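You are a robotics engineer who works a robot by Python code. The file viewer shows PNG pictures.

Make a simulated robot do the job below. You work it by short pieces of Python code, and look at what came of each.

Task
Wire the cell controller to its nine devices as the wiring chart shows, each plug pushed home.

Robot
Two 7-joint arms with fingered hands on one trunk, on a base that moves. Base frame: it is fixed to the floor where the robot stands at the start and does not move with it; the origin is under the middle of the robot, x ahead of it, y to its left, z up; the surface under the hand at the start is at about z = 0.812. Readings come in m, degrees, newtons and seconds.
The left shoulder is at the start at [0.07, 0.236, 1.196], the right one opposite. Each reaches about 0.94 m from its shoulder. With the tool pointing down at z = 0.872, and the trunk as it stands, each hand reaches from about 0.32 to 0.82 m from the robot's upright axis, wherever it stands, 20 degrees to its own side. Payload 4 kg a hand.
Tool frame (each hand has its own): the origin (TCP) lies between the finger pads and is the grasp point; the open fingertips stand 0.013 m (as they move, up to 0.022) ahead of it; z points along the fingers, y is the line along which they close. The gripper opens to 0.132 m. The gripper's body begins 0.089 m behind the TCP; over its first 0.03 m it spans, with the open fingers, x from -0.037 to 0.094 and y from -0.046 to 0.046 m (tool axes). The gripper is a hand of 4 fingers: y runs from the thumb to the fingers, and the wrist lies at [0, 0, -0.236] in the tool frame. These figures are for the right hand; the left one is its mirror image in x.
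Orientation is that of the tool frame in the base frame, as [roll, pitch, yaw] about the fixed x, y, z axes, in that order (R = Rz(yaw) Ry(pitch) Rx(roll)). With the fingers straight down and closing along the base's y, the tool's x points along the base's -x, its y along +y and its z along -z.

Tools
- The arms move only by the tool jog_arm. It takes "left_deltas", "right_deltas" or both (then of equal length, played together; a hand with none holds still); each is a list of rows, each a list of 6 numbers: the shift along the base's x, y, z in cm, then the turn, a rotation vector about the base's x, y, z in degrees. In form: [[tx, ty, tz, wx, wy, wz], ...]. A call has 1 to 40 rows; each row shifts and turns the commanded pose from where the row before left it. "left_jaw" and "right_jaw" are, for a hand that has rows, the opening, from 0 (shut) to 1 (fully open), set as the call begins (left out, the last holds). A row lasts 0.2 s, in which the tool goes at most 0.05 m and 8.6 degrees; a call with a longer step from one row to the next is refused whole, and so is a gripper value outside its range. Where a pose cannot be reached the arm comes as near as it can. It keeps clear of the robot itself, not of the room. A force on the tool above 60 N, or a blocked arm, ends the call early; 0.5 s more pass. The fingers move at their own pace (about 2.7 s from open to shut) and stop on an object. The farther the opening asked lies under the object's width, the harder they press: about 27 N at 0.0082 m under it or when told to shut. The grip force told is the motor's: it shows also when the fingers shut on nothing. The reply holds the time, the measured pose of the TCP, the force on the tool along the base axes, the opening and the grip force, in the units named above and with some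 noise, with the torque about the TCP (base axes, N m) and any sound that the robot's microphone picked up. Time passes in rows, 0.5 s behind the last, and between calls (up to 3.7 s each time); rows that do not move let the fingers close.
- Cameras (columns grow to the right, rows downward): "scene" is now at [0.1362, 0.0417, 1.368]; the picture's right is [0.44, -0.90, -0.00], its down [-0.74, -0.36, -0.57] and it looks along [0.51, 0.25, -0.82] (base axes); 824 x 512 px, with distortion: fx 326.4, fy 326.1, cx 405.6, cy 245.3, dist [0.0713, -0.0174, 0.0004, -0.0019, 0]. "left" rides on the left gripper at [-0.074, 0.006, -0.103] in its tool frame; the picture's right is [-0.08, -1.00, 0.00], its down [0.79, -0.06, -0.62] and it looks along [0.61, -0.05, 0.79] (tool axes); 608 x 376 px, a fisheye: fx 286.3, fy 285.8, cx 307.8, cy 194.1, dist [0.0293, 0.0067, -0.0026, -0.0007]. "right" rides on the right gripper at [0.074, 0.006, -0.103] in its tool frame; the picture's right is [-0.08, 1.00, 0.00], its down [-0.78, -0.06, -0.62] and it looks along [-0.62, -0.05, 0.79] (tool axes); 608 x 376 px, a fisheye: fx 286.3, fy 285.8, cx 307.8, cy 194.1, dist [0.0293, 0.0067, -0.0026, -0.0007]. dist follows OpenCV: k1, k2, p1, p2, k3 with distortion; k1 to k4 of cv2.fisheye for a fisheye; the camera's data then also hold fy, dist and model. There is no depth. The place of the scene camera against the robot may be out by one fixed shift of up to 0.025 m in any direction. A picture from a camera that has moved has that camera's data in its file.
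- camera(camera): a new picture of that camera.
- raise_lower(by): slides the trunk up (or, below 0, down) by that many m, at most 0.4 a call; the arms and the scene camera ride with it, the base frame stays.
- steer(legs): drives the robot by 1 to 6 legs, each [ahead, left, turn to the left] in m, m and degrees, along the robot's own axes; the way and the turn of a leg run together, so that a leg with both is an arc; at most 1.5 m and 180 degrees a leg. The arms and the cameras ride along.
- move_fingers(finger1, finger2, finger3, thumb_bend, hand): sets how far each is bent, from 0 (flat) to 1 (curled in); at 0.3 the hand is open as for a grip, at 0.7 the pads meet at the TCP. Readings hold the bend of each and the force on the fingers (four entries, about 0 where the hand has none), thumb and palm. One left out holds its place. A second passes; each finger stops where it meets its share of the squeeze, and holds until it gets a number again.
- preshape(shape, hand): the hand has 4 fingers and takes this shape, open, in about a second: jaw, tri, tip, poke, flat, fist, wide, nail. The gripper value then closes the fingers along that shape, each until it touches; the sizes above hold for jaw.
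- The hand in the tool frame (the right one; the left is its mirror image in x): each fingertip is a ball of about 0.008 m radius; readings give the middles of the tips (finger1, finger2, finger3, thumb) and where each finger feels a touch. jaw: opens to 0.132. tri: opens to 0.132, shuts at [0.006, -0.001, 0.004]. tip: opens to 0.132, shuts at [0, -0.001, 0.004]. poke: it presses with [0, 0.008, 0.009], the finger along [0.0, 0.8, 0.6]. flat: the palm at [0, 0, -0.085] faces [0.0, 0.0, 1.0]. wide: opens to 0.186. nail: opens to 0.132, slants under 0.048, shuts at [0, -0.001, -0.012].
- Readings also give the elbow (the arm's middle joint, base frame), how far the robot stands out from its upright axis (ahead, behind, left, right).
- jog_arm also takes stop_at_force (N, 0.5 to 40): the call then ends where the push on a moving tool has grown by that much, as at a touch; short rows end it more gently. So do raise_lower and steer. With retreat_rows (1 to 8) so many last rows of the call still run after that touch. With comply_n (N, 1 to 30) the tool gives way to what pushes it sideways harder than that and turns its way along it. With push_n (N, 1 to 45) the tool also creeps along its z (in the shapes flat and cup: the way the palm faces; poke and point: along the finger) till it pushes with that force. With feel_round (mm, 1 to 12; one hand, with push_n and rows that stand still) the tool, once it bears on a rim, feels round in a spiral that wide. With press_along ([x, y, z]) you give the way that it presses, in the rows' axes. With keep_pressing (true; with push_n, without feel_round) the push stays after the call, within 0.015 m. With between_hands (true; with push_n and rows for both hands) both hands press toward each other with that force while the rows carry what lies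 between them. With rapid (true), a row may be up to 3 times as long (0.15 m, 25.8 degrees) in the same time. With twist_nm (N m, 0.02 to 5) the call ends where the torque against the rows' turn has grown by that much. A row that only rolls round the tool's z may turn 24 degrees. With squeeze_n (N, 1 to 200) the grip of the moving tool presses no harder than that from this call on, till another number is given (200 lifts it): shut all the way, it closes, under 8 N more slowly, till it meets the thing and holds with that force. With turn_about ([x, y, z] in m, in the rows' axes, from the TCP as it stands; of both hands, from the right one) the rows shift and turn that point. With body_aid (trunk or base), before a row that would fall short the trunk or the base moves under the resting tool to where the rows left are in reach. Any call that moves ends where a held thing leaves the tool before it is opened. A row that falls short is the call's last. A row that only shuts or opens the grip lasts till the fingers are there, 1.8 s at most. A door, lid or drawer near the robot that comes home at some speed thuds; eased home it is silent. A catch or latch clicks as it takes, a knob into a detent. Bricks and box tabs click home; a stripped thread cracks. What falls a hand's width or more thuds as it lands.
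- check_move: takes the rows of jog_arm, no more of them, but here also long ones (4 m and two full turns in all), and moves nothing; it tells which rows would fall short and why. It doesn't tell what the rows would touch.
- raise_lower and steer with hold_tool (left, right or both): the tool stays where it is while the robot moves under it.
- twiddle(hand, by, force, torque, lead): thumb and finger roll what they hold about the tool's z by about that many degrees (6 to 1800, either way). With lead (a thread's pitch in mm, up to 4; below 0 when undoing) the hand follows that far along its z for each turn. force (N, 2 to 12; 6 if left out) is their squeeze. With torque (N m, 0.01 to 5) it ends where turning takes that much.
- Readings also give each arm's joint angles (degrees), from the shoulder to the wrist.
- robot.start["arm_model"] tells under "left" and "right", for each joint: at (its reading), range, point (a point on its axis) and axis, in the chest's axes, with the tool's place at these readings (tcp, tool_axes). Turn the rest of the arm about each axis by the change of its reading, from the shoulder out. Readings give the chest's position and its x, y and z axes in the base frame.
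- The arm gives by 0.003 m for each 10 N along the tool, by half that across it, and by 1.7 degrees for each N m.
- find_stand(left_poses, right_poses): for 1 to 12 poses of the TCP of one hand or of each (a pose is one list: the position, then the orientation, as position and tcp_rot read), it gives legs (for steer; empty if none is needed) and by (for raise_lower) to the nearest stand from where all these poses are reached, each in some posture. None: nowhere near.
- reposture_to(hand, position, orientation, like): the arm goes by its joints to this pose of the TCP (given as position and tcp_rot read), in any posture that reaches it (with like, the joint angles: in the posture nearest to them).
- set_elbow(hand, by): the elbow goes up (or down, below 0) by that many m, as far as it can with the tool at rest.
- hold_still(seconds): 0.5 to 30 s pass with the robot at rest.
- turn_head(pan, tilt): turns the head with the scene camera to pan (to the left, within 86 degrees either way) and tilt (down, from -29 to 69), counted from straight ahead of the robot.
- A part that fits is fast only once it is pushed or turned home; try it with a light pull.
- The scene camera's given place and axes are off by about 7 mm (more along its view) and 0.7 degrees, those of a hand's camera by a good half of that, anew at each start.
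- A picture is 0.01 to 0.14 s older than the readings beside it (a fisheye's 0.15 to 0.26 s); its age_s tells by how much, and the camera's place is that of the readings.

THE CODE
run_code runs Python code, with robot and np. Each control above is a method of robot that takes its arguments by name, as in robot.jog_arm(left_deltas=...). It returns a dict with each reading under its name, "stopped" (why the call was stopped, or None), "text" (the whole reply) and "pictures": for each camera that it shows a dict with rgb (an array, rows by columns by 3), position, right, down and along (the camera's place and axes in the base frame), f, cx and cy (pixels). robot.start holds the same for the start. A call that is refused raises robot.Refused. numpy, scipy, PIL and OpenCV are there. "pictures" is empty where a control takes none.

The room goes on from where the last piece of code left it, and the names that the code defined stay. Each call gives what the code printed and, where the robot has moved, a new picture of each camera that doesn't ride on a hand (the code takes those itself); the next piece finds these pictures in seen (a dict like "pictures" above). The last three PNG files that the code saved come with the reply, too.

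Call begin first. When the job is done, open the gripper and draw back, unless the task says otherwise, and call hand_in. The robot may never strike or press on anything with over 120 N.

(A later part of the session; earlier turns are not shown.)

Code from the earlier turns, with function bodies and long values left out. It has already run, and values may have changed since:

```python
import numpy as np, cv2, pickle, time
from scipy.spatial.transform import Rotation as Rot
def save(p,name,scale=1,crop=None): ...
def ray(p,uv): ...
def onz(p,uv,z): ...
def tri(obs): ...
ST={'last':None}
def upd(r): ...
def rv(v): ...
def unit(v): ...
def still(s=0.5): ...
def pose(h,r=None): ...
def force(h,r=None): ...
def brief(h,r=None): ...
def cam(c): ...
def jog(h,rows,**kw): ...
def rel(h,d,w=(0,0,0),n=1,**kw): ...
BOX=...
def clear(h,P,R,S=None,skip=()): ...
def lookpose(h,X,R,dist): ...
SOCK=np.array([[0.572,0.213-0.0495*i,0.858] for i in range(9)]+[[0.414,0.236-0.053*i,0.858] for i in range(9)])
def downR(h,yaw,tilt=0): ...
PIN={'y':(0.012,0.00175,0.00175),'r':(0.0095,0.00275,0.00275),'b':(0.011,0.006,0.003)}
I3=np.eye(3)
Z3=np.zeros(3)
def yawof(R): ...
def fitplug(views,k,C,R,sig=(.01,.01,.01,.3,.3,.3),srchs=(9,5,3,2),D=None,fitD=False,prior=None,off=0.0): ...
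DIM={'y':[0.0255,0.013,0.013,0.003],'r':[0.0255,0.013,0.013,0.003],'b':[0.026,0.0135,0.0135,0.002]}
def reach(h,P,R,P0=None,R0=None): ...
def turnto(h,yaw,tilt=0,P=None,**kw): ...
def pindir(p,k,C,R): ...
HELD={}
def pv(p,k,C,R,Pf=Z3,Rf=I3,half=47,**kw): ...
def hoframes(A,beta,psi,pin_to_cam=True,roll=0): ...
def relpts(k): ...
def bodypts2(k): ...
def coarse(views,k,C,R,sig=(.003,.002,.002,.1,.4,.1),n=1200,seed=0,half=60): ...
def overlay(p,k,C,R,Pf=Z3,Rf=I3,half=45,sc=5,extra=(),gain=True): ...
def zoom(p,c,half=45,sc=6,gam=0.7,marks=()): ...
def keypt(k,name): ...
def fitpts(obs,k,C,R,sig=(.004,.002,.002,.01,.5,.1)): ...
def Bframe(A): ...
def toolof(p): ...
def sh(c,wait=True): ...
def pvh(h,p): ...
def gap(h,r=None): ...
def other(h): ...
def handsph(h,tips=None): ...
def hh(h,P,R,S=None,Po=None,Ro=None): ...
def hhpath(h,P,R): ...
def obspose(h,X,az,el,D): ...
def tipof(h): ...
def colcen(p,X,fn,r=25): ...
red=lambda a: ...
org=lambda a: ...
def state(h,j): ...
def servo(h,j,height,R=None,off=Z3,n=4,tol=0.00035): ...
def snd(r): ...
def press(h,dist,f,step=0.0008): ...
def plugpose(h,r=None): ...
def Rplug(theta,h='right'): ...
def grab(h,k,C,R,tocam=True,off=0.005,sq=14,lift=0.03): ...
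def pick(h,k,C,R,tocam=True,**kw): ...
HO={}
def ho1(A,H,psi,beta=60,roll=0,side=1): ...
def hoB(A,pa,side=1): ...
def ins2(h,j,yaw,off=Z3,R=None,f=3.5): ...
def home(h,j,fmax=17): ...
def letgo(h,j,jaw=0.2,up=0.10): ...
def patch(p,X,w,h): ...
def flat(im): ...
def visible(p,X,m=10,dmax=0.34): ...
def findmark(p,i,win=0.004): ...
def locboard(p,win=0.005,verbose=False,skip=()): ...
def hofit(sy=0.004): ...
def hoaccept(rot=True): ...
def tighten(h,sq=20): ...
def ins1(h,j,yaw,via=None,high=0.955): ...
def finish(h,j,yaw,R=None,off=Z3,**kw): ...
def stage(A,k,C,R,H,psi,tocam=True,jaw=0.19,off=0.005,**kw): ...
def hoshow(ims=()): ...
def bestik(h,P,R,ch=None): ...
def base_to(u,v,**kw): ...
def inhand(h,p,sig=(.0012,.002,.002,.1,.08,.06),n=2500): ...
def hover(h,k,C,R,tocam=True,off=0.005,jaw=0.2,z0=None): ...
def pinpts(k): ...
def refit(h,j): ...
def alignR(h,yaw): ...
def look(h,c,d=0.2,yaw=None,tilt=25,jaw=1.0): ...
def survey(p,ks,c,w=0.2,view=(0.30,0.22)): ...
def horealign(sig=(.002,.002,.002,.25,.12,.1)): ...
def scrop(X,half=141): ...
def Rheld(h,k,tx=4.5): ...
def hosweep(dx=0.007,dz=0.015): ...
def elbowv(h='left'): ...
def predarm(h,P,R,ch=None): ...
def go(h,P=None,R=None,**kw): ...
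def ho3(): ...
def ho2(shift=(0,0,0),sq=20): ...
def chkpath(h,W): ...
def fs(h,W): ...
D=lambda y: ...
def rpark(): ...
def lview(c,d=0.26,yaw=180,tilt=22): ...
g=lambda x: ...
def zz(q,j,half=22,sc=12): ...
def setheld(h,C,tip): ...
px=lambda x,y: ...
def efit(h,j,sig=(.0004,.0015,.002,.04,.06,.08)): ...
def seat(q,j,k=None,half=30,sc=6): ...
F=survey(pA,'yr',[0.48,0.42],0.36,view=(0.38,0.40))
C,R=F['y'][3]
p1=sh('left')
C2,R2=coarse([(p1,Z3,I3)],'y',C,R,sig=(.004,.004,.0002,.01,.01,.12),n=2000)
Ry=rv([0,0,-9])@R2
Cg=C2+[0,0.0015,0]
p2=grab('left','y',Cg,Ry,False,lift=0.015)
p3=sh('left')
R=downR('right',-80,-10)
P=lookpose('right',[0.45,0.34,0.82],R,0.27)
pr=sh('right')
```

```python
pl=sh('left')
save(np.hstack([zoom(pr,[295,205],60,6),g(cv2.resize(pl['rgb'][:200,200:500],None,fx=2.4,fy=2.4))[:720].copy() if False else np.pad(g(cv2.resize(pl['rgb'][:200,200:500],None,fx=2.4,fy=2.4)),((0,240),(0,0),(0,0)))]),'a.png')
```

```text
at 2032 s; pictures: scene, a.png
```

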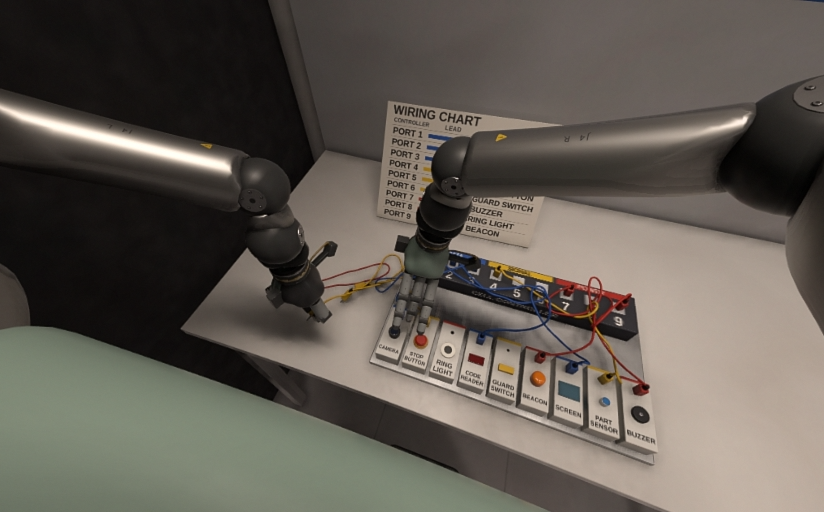

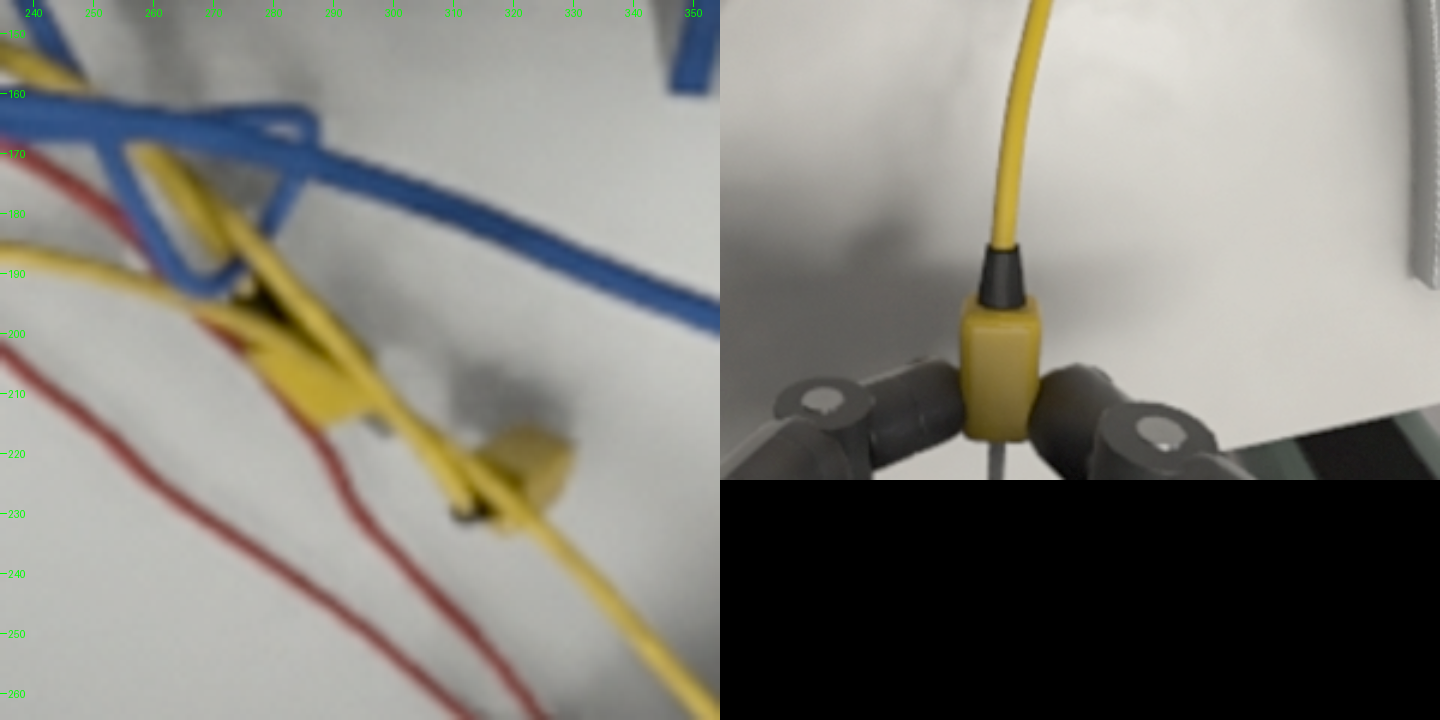

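```python
go('right',[0.47,0.20,1.02],jaw=0.25); turnto('right',-50,0,[0.48,0.02,1.08])
go('left',[0.37,0.38,0.96],downR('left',10),step=0.012); print(elbowv())
H=np.array([0.48,0.32,0.985])
ho1('left',H,45); hoshow([overlay(p2,*HELD['left'],*p2['tool'],half=47,sc=2)])
brief('left'); brief('right'); print(elbowv())
```

```text
0.6327966216442711
A holds [-0.0071 -0.0006  0.0064] [ 0.99 -0.04 -0.12] 
B at [  1.3   0.3 -22.8]
B sees shift [-0.1  1.   1.4] turn [-7.1 -0.7 -3.9]
Traceback (most recent call last):
  File "code180", line 4, in <module>
    ho1('left',H,45); hoshow([overlay(p2,*HELD['left'],*p2['tool'],half=47,sc=2)])
                      ~~~~~~^^^^^^^^^^^^^^^^^^^^^^^^^^^^^^^^^^^^^^^^^^^^^^^^^^^^^^
ValueError: all the input array dimensions except for the concatenation axis must match exactly, but along dimension 0, the array at index 0 has size 376 and the array at index 3 has size 188
at 2059 s; pictures: scene
```

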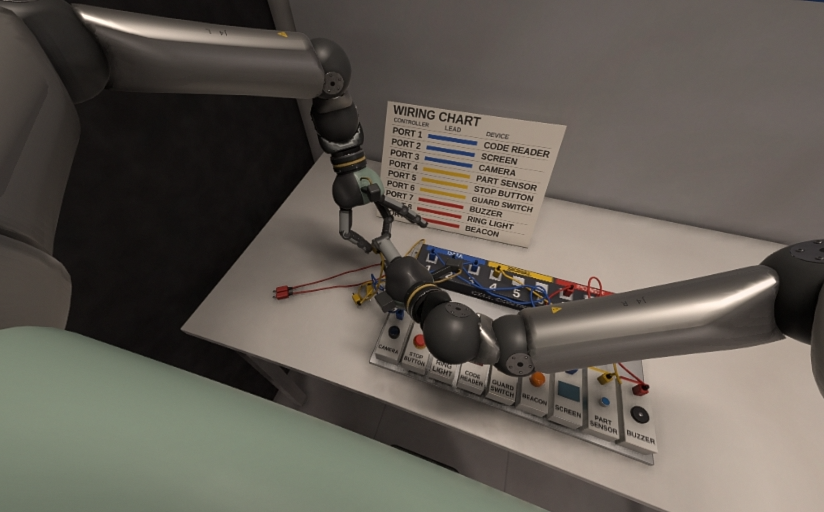

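```python
hoshow(); pb,pa=HO['pb'],HO['pa']; save(np.hstack([g(pb['rgb']),g(pa['rgb'])]),'b.png',1.2); brief('left'); brief('right')
```

```text
B sees shift [-0.1  1.   1.4] turn [-7.1 -0.7 -3.9]
L t 2058.7 p [0.4792 0.321  0.9859] z [-0.35 -0.35 -0.87] y [ 0.71 -0.7   0.  ] F [ 0.1  0.  -0.3] w 0.1036 g 11.7 q [100, 42, -114, 91, -70, 36, 94] stop: None
R t 2058.7 p [0.4517 0.295  0.9957] z [ 0.62  0.68 -0.39] y [-0.21 -0.34 -0.92] F [ 1.1 -0.6  0.3] w 0.0343 g 0.1 q [75, 16, -124, 119, 32, -56, -115] stop: None
at 2059 s; pictures: a.png, b.png
```

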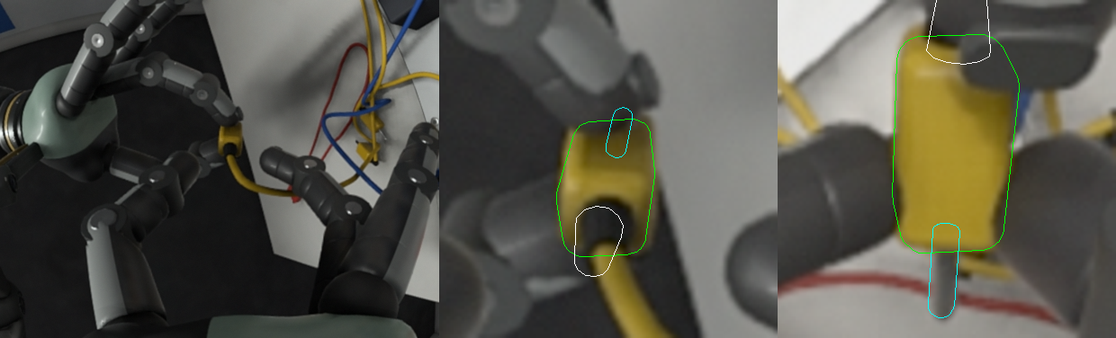

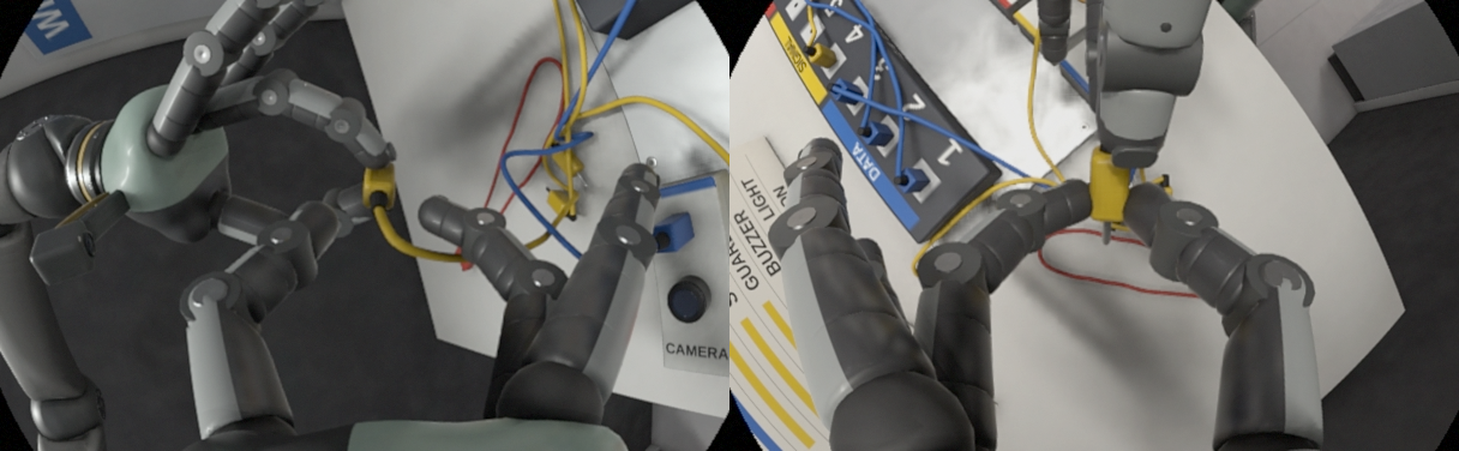

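```python
o=ho2(shift=(0,0.001,0.0005))
turnto('left',180,0,[0.52,0.44,1.08]); brief('left'); print(elbowv())
go('right',[0.50,0.24,0.98],D(-45),step=0.015,ang=4); brief('right')
ims=ins1('right',4,0,via=[[0.52,0.18,0.975]])
save(np.hstack([ims[0],o[0]]),'a.png',1.0); brief('right')
```

```text
B grip 0.0253 [0.0, 17.4, 0.0, 0.0, 16.5, 0.1] [None, [0.0002, 0.0064, 0.0035], None, [-0.0008, -0.0078, 0.0026]] [ 0.3 -0.5  0.4]
B holds [ 0.002  -0.0002  0.0104] [0.136 0.07  0.988] [-0.13 -0.99  0.09] 
L t 2075.4 p [0.5204 0.4389 1.0795] z [ 0.  0. -1.] y [ 0. -1.  0.] F [ 0.7 -0.6 -0.2] w 0.0473 g 0.2 q [128, 46, -132, 104, -72, 21, 52] stop: None
0.5908357102984713
R t 2079.6 p [0.5018 0.2392 0.9791] z [ 0.  0. -1.] y [-0.71 -0.71 -0.01] F [ 0.2  0.2 -0.2] w 0.1006 g 16.9 q [92, -9, -97, 70, -83, 4, -56] stop: None
holds [ 0.0005 -0.0006  0.0122] [ 0.151 -0.012  0.988] [-0.163 -0.987  0.013] board 9
F [-0.4  0.4 -0.2]
R t 2093.2 p [0.5669 0.0234 0.9088] z [ 0.   -0.01 -1.  ] y [ 0.   -1.    0.01] F [-0.4  0.4 -0.2] w 0.1006 g 17.6 q [100, 15, -124, 85, -60, 12, -110] stop: None
at 2093 s; pictures: scene, a.png
```

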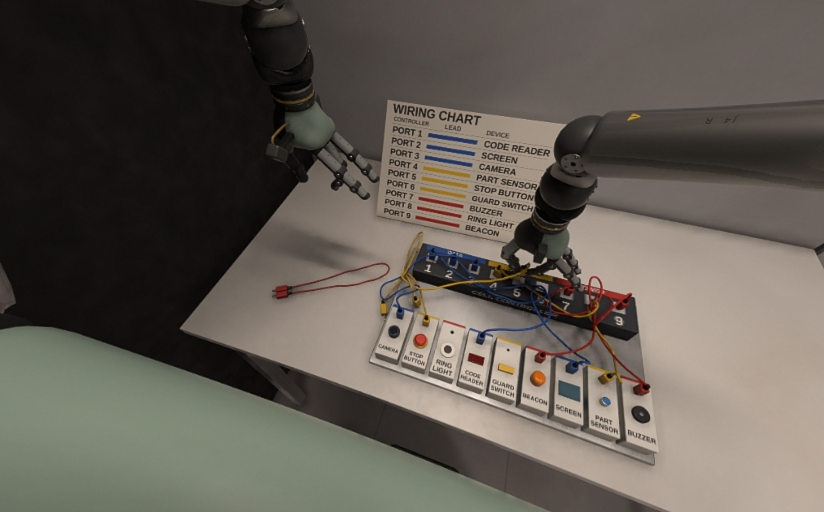

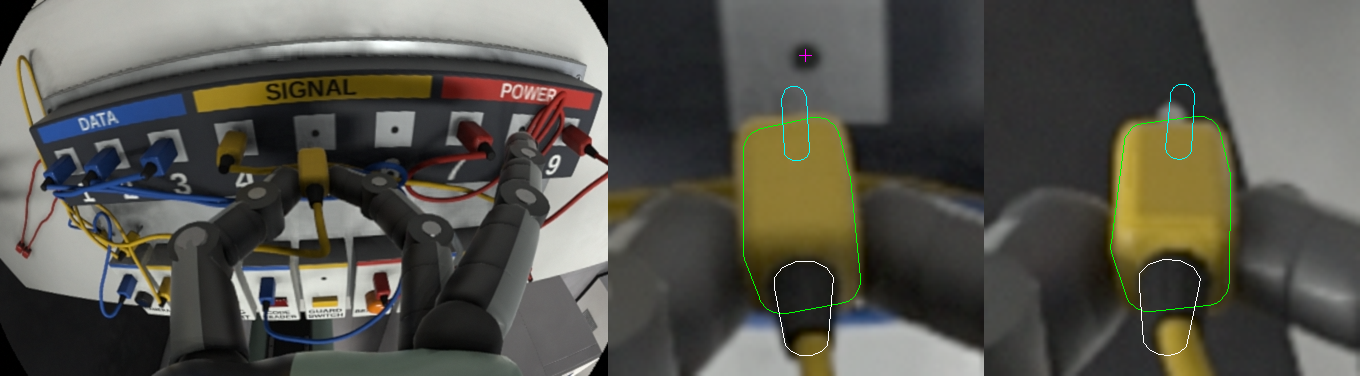

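```python
r=rel('right',[-0.012,0.018,0.004],n=4,stop_at_force=3); q=sh('right'); print(force('right'))
k,Ct,Rt=HELD['right']; outs=[]
for cx in (0.0,0.001):
    C1,R1,Dm,info=fitplug([(q,*q['tool'])],'y',np.array([cx,0,0.009]),Rheld('right','y',2),sig=(1e-5,.002,.003,.05,.1,.1),srchs=(5,3,2))
    print(cx,C1,R1[:,0].round(3),C1+R1@keypt('y','tip'),info); outs.append(overlay(q,'y',C1,R1,*q['tool'],half=36,sc=6))
save(np.hstack([zoom(q,[314,166],36,6)]+outs),'a.png')
```

```text
[-0.183   0.5679  0.89  ]
0.0 [ 0.     -0.0013  0.0113] [-0.023 -0.185  0.982] [-0.0006 -0.0062  0.0376] [(23, 0.13)]
0.001 [ 0.001  -0.0008  0.0132] [ 0.167 -0.188  0.968] [ 0.0055 -0.0058  0.0391] [(27, 0.13)]
at 2095 s; pictures: scene, a.png
```

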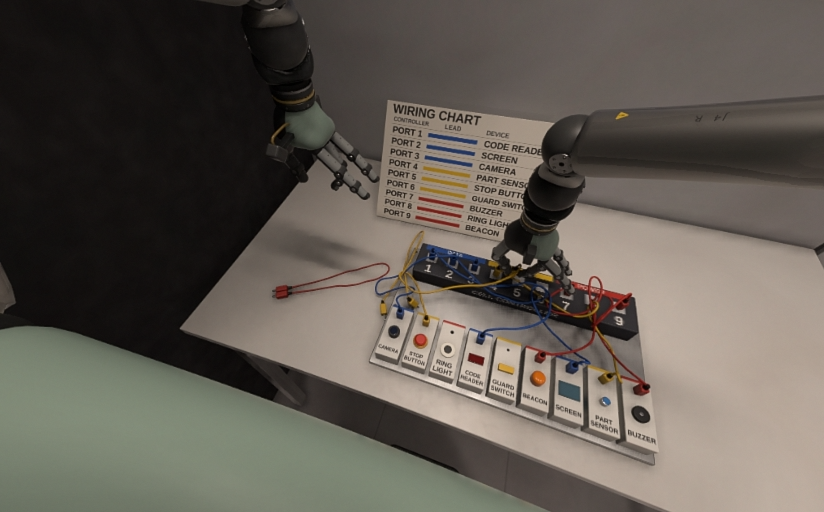

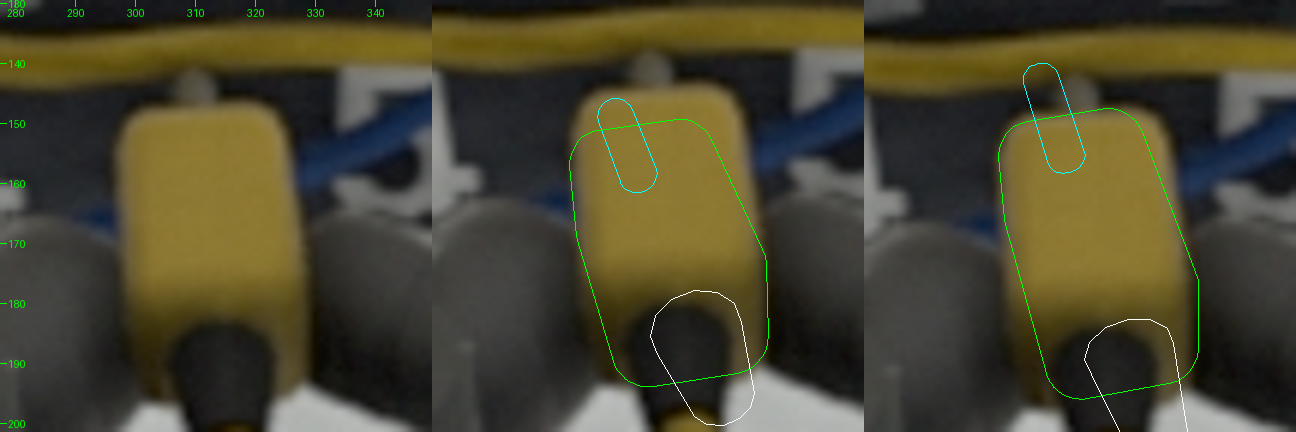

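```python
src='''
def pxray(h,q,uv):
    P,R=q['tool']; return R.T@(q['position']-P),R.T@ray(q,uv)[0]
def fromtip(h,q,tip,uvrear):
    k=HELD[h][0]; o,d=pxray(h,q,uvrear); L=DIM[k][0]+PIN[k][0]; w=o-tip; b=w@d; t=-b-np.sqrt(max(b*b-(w@w-L*L),0)); rear=o+t*d
    ax=unit(tip-rear); R0=Rheld(h,k,0); R=Rot.from_rotvec(np.cross(R0[:,0],ax)).as_matrix()@R0
    HELD[h]=[k,tip-R[:,0]*keypt(k,'tip')[0],R]; print('held',HELD[h][1],R[:,0].round(3),'tip',tip)
def touchcal(h,j,uvtip,uvrear,off=(0,0.006,0)):
    q,js,e=state(h,j); r=rel(h,(np.array(off)-e)*[1,1,0],n=4); r=rel(h,[0,0,0.006-e[2]],n=4,stop_at_force=2)
    for i in range(8):
        F=force(h,still(0.5))
        if F[2]>1.6: break
        rel(h,[0,0,-0.002],n=2)
    q,js,e=state(h,j); X=onz(q,uvtip,SOCK[j][2])[0]; P,R=q['tool']; print('contact',force(h).round(1),'e',(e*1000).round(1),'true',((X-SOCK[j])*1000).round(1))
    fromtip(h,q,R.T@(X-P),uvrear); rel(h,[0,0,0.005],n=2); return q
'''
open('lib34.py','w').write(src); exec(src)
o_,d_=pxray('right',q,[310,142.7]); t=(0.034-o_[2])/d_[2]; fromtip('right',q,o_+t*d_,[314.5,189.5])
qc=touchcal('right',4,[310,142.7],[314.5,189.5],off=(0,-0.006,0))
save(np.hstack([zoom(qc,[314,166],40,6),overlay(qc,*HELD['right'],*qc['tool'],half=40,sc=6,extra=[SOCK[4]])]),'a.png')
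```

```text
held [ 0.0034 -0.0008  0.0074] [ 0.102 -0.042  0.994] tip [ 0.0062 -0.0019  0.034 ]
contact [-0.2 -0.1  3.7] e [-0.1 -5.9 -0.6] true [ 0.2 -5.9  0. ]
held [ 0.0038 -0.0008  0.0068] [ 0.099 -0.042  0.994] tip [ 0.0065 -0.0019  0.0334]
at 2105 s; pictures: scene, a.png
```

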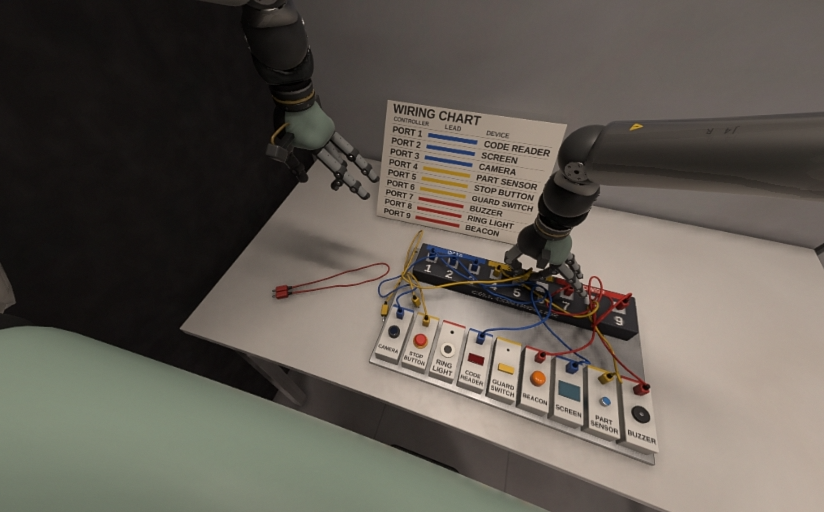

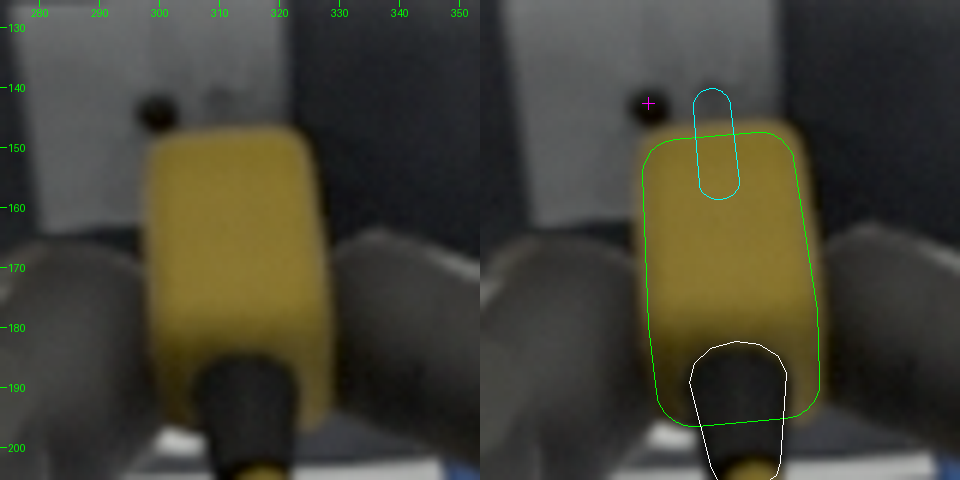

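```python
src='''
def still(s=0.5):
    r=upd(robot.hold_still(seconds=s)); h=snd(r)
    if h: print('   (while still:',h,')'); HEARD.extend(h)
    return r
HEARD=[]
def home(h,j,fmax=17):
    k=HELD[h][0]; L=PIN[k][0]; del HEARD[:]
    for i in range(14):
        q,js,e=state(h,j); F=force(h)
        if i: print('  ',(e*1000).round(1),F.round(1),s1)
        if HEARD and F[2]>12 or F[2]>fmax: break
        if e[2]<-L-0.006: break
        lat=np.clip(F*0.00012,-0.0004,0.0004)*[1,1,0]*(np.linalg.norm(F[:2])>1.5)
        r=rel(h,lat+[0,0,-0.003 if not HEARD else -0.002],n=3); s1=snd(r); HEARD.extend(s1)
    return q,e,list(HEARD)
'''
open('lib35.py','w').write(src); exec(src)
finish('right',4,0,jaw=0.19); brief('right')
```

```text
servo [ 0.89 -5.74  3.74] 6.3 8
 servo [-0.49 -0.13  3.14] 0.3 8
 servo [-0.34  0.19  3.14] 0.0 7
 servo [ 1.01 -0.36  2.49] 0.0 8
 press 5.8 mm F [-0.7  0.7  1.9]  []
 tip [ 0.7 -0.2 -3.2] [-0.8 -0.1  2.4] 8
  probe [ 0.6 -0.1 -4.1] [-0.9  0.2  4.2]
   [ 0.7  0.2 -7.6] [-1.7  0.6  5.2] []
   [ 0.8  0.2 -8.6] [-2.  -0.3  7.4] []
   [  0.6   0.7 -10.2] [-1.9 -1.3 10.3] []
   [ -0.    0.4 -14.4] [-1.7 -0.7  9.4] ['heard: snap']
   [ -0.3   0.4 -14.8] [-1.3 -0.5 12.4] []
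released [] None
R t 2129.5 p [0.5685 0.0193 0.9781] z [-0.1  -0.04 -0.99] y [-0.   -1.    0.04] F [-0.1 -0.  -0.1] w 0.0258 g 0.0 q [106, 12, -123, 80, -68, 24, -114] stop: None
at 2130 s; pictures: scene, a.png
```

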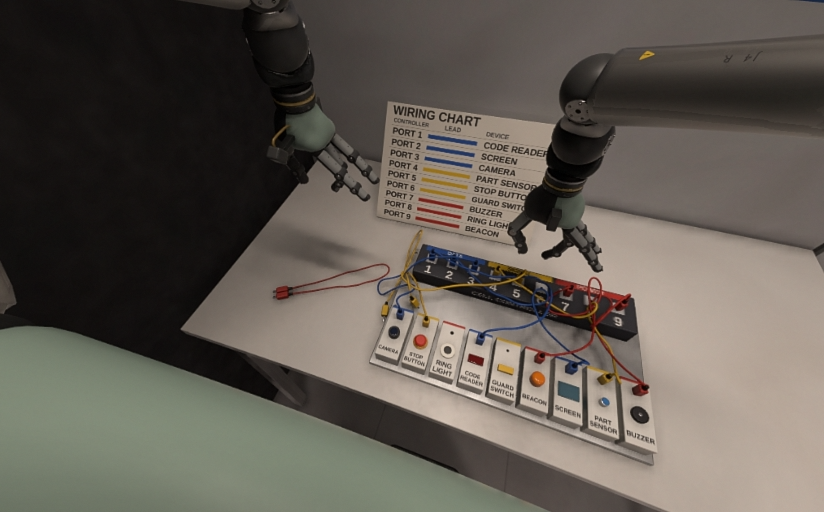

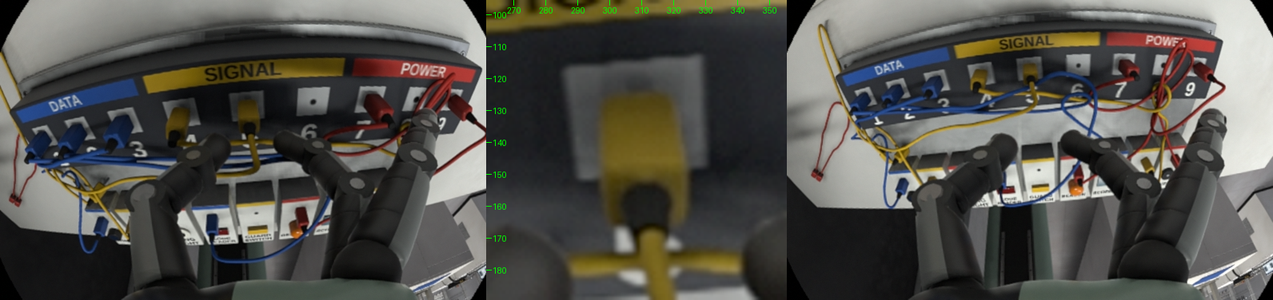

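```python
go('right',[0.56,0.0,1.05],jaw=0.2); turnto('right',-60,0,[0.48,-0.10,1.10])
def lview2(X,d,yaw,tilt):
    R=downR('left',yaw,tilt); P=lookpose('left',X,R,d); turnto('left',yaw,tilt,P,jaw=1.0); jog('left',[[0]*6]*3); p=sh('left'); print('elbow',elbowv().round(3),P.round(3)); return p
pA=lview2([0.50,0.29,0.85],0.24,180,22)
pB=lview2([0.51,0.28,0.85],0.22,95,-5)
save(g(pA['rgb']),'a.png',2.0); save(g(pB['rgb']),'b.png',2.0)
```

```text
elbow 0.461 [0.464 0.284 0.957]
elbow 0.571 [0.5   0.346 0.915]
at 2143 s; pictures: scene, a.png, b.png
```

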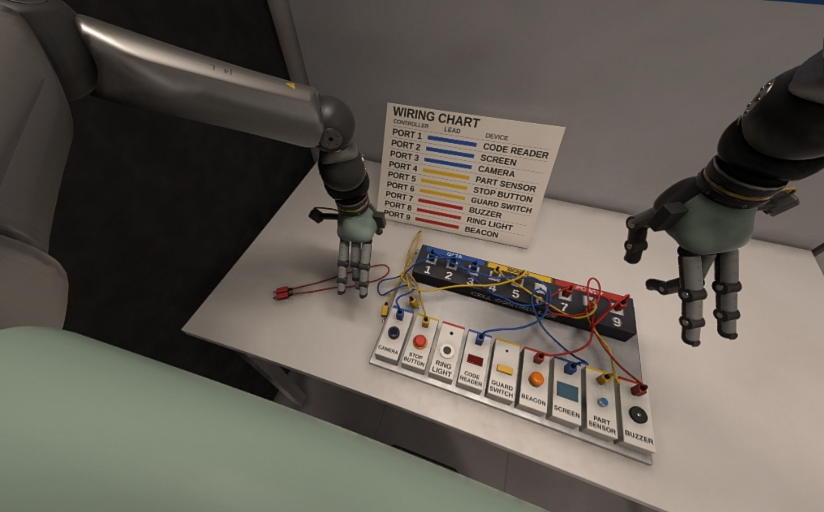

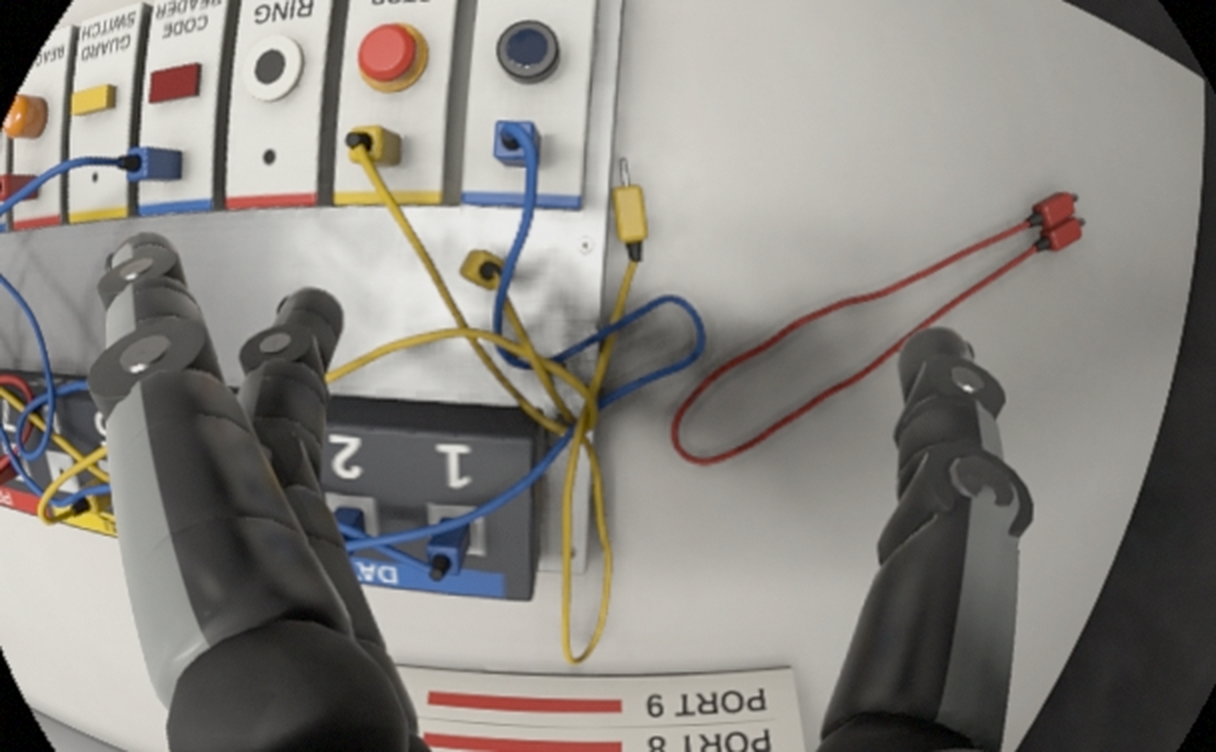

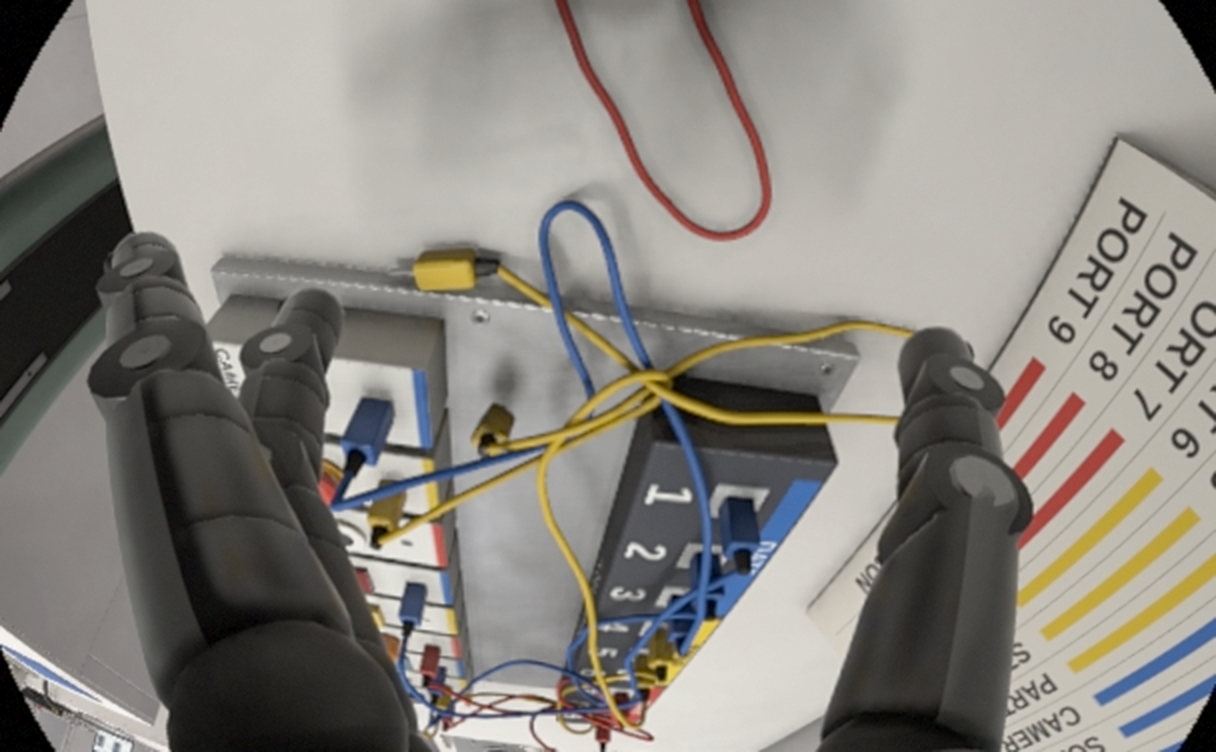

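```python
pC=lview2([0.64,0.275,0.83],0.21,120,5)
def tricurve(p1,c1,p2,c2):
    c2=np.array(c2,float); t=np.linspace(0,len(c2)-1,200); c2=np.c_[np.interp(t,np.arange(len(c2)),c2[:,0]),np.interp(t,np.arange(len(c2)),c2[:,1])]; r2=ray(p2,c2); out=[]
    for uv in c1:
        r1=ray(p1,uv)[0]; n=unit(np.cross(r1,p2['position']-p1['position'])); i=np.abs(r2@n).argmin(); X,res=tri([(p1,uv),(p2,c2[i])]); out.append(X); print(uv,X.round(4),res)
    return np.array(out)
save(zoom(pA,[295,275],70,6),'a.png'); save(zoom(pC,[300,190],130,3),'b.png')
```

```text
elbow 0.436 [0.612 0.316 0.897]
at 2146 s; pictures: scene, a.png, b.png
```

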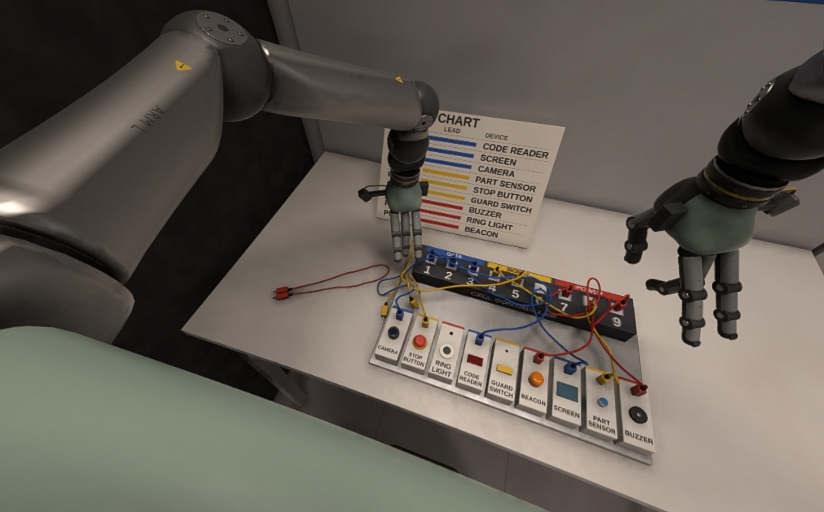

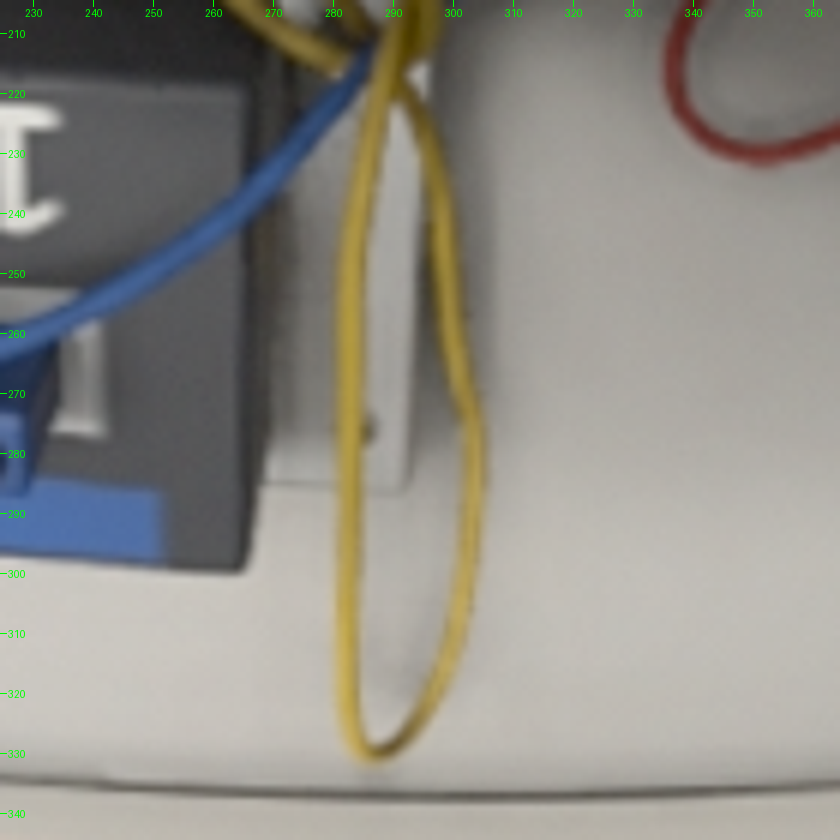

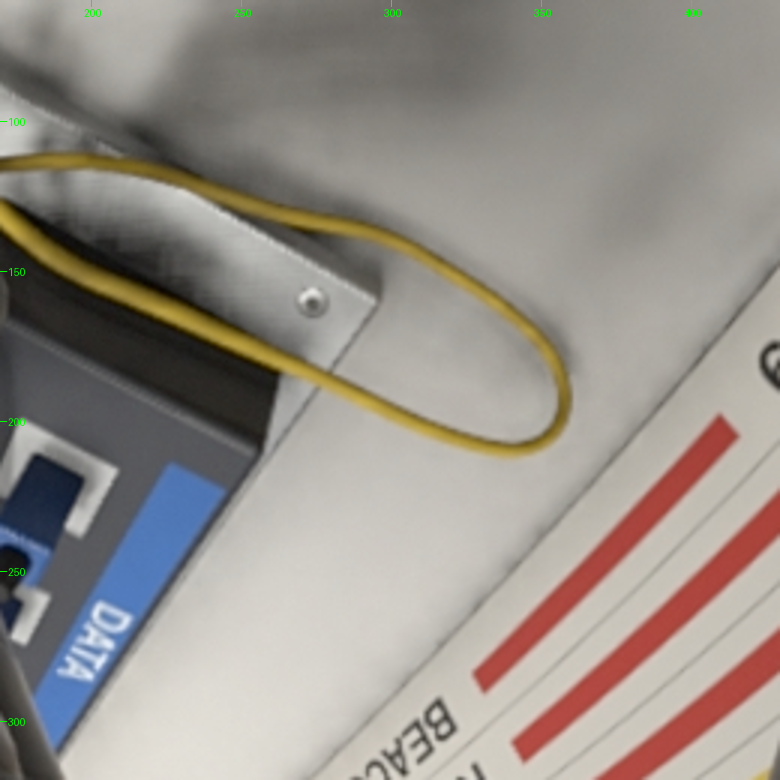

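```python
up=tricurve(pA,[[283,250],[282.7,270],[282.5,290],[282.5,305],[283,318],[285,328]],pC,[[170,131],[190,146],[220,161],[250,175],[280,188],[310,202],[330,208],[345,209],[355,202]])
lo=tricurve(pA,[[298.5,245],[302.5,270],[303.5,285],[302,305],[297,320]],pC,[[170,114],[200,113],[230,120],[260,131],[295,138],[320,151],[345,169],[356,185]])
```

```text
[283, 250] [0.5574 0.2698 0.851 ] [array([-0.1,  0.1]), array([-0. , -0.2])]
[282.7, 270] [0.5784 0.2703 0.8503] [array([ 0.1, -0.1]), array([0. , 0.1])]
[282.5, 290] [0.6037 0.2706 0.8467] [array([-0.1,  0.1]), array([-0. , -0.2])]
[282.5, 305] [0.6234 0.2712 0.8449] [array([ 0.1, -0.1]), array([0. , 0.2])]
[283, 318] [0.6428 0.272  0.8429] [array([-0.,  0.]), array([-0., -0.])]
[285, 328] [0.6624 0.2745 0.8371] [array([-0.,  0.]), array([-0., -0.])]
[298.5, 245] [0.5674 0.2842 0.8187] [array([-0.,  0.]), array([-0., -0.])]
[302.5, 270] [0.5995 0.2902 0.8137] [array([ 0., -0.]), array([0., 0.])]
[303.5, 285] [0.624 0.293 0.806] [array([ 0., -0.]), array([0. , 0.1])]
[302, 305] [0.652  0.293  0.8071] [array([ 0.1, -0.1]), array([0. , 0.1])]
[297, 320] [0.6726 0.2881 0.8109] [array([ 0., -0.]), array([0., 0.])]
at 2146 s; pictures: none, as the robot has not moved
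```

```python
BOX['ctrl']=((0.532,-0.207,0.8),(0.612,0.258,0.861)); BOX['cplugs']=((0.564,-0.19,0.8),(0.580,0.229,0.896))
Xg=np.array([0.645,0.2722,0.8425]); R=downR('left',192,-15); G=Xg-R@[0,-0.001,0.003]
go('left',[0.60,0.33,0.96],jaw=0.2); turnto('left',192,-15,G-R[:,2]*0.09); 
go('left',G-R[:,2]*0.03,R,fine=1,mind=0.005); p=sh('left'); brief('left'); print(clear('left',G,R))
save(np.hstack([g(p['rgb']),zoom(p,Xg,47,4,marks=list(up)+[Xg])]),'a.png',1.3)
```

```text
L t 2152.3 p [0.6365 0.2705 0.8759] z [ 0.25  0.05 -0.97] y [ 0.21 -0.98  0.  ] F [-0.3  0.   0.3] w 0.027 g 0.1 q [85, 23, -108, 78, -63, -14, 67] stop: None
(0.0141, 'ctrl', [-0.023, 0.091, -0.024])
at 2152 s; pictures: scene, a.png
```

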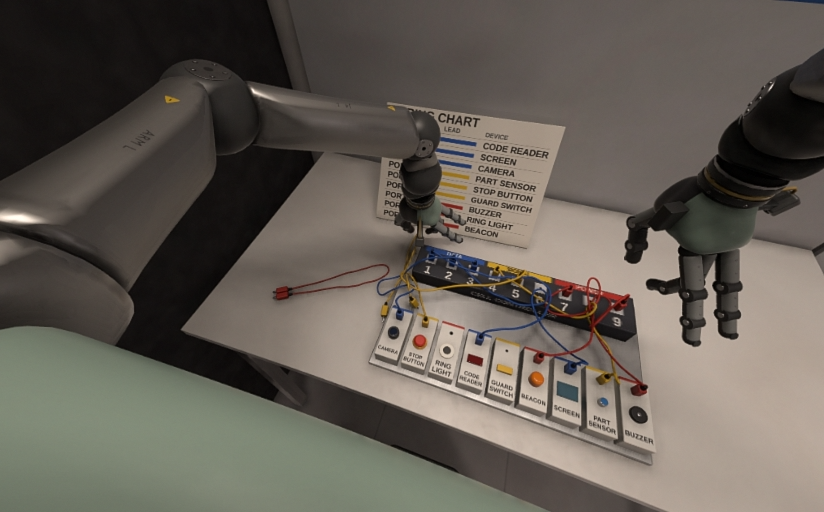

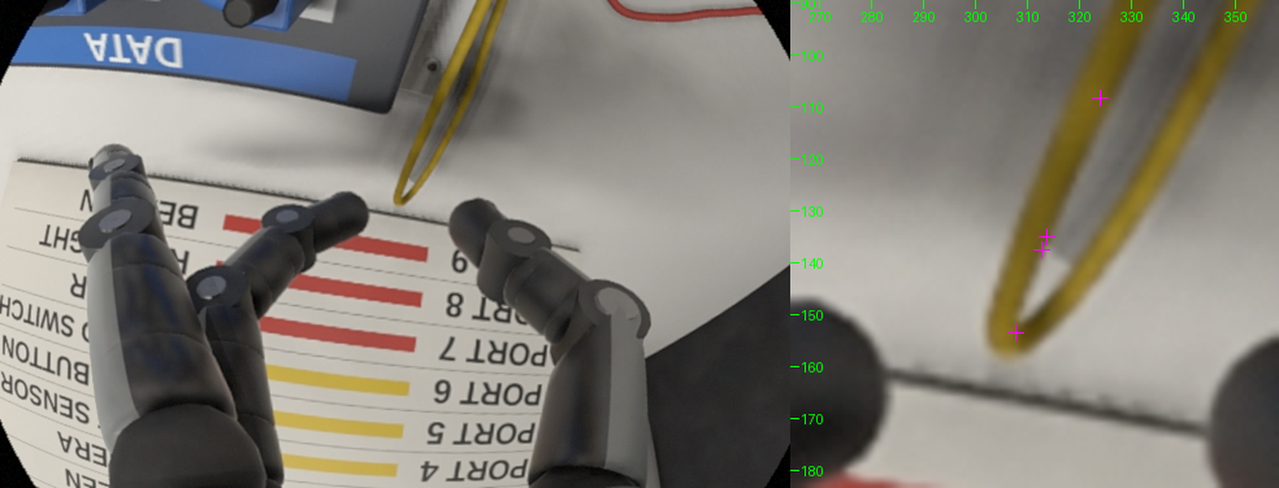

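```python
r=rel('left',G-p['tool'][0],n=8,stop_at_force=2.5); print(r['stopped'])
r=jog('left',[[0]*6]*10,jaw=0.0,squeeze_n=12); print(gap('left'),r['left_finger forces'],r['left_touch'])
p2=sh('left')
r=rel('left',[0.01,0.04,0.05],n=12,stop_at_force=3); print(r['stopped'],force('left'),gap('left'))
p3=sh('left'); save(np.hstack([g(p2['rgb']),g(p3['rgb'])]),'a.png',1.2)
```

```text
None
Traceback (most recent call last):
  File "code190", line 2, in <module>
    r=jog('left',[[0]*6]*10,jaw=0.0,squeeze_n=12); print(gap('left'),r['left_finger forces'],r['left_touch'])
                                                                                             ~^^^^^^^^^^^^^^
KeyError: 'left_touch'
at 2158 s; pictures: scene
```

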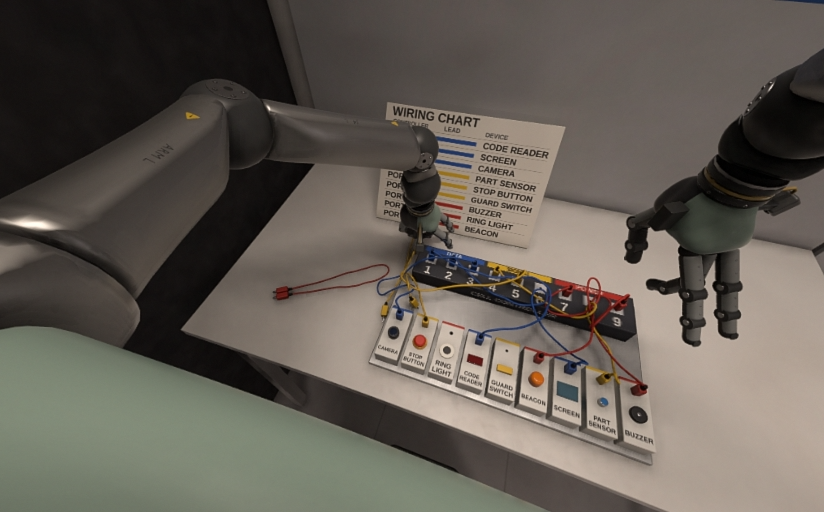

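```python
p2=sh('left'); r=ST['last']; print(gap('left'),r['left_finger forces'],r.get('left_touch'),r['left_fingertips'],r['left_grip_force'],p2['tool'][0]-G)
save(np.hstack([g(p2['rgb']),zoom(p2,[314,175],47,4,marks=list(up)+[Xg])]),'a.png',1.3)
```

```text
0.01876246252494592 [0.1, 0.0, 0.0, 0.0, 0.0, 0.0] None [[-0.0223, 0.0768, 0.0032], [-0.0005, 0.0061, 0.007], [0.0231, 0.0768, 0.0037], [-0.0002, -0.0126, 0.0055]] 11.8 [0.0017 0.0004 0.0007]
at 2158 s; pictures: scene, a.png
```

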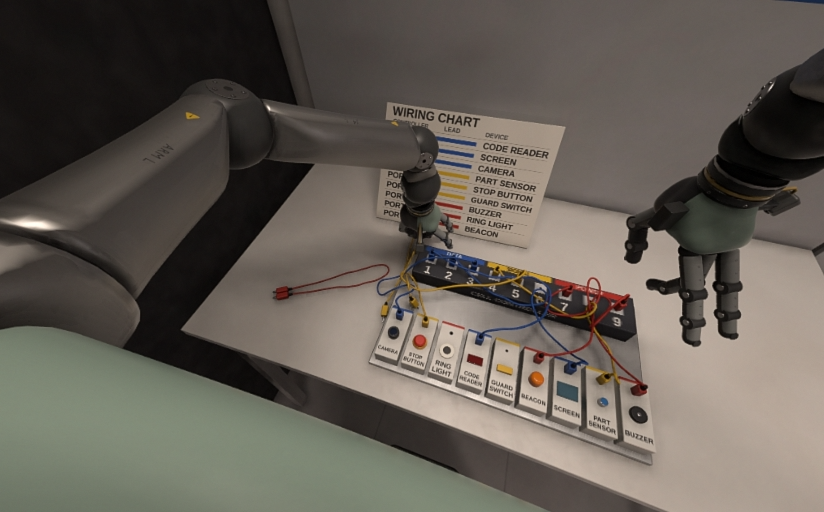

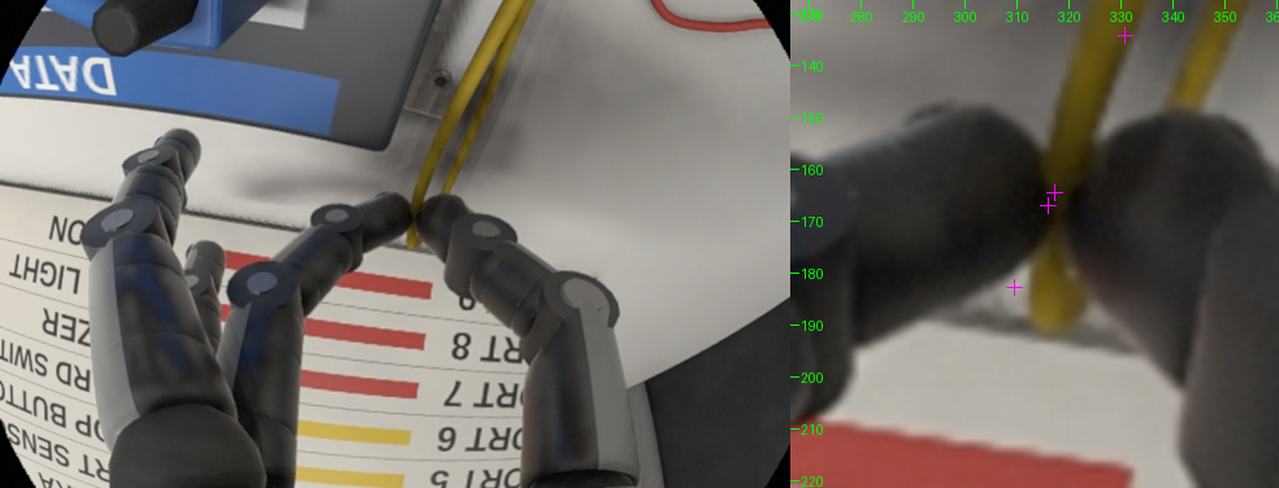

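```python
r=rel('left',[0.012,0.025,0.05],n=12,stop_at_force=3); print(r['stopped'],force('left'),gap('left'))
r=rel('left',[0.01,0.05,0.04],n=14,stop_at_force=3); print(r['stopped'],force('left'),gap('left'))
p3=sh('left'); brief('left'); save(np.hstack([g(p3['rgb']),cv2.resize(g(cam('scene')['rgb'][180:368,300:520]),None,fx=2,fy=2,interpolation=cv2.INTER_CUBIC)]),'a.png',1.3)
```

```text
None [-0.2968 -0.2048 -1.1   ] 0.01876246252494592
None [ 0.0019 -1.077   0.1   ] 0.01860537556729237
L t 2164.7 p [0.667  0.3481 0.9349] z [ 0.25  0.05 -0.97] y [ 0.21 -0.98  0.  ] F [-0.4 -0.3  0.1] w 0.0 g 12.0 q [90, 30, -106, 77, -66, -9, 58] stop: None
at 2165 s; pictures: scene, a.png
```

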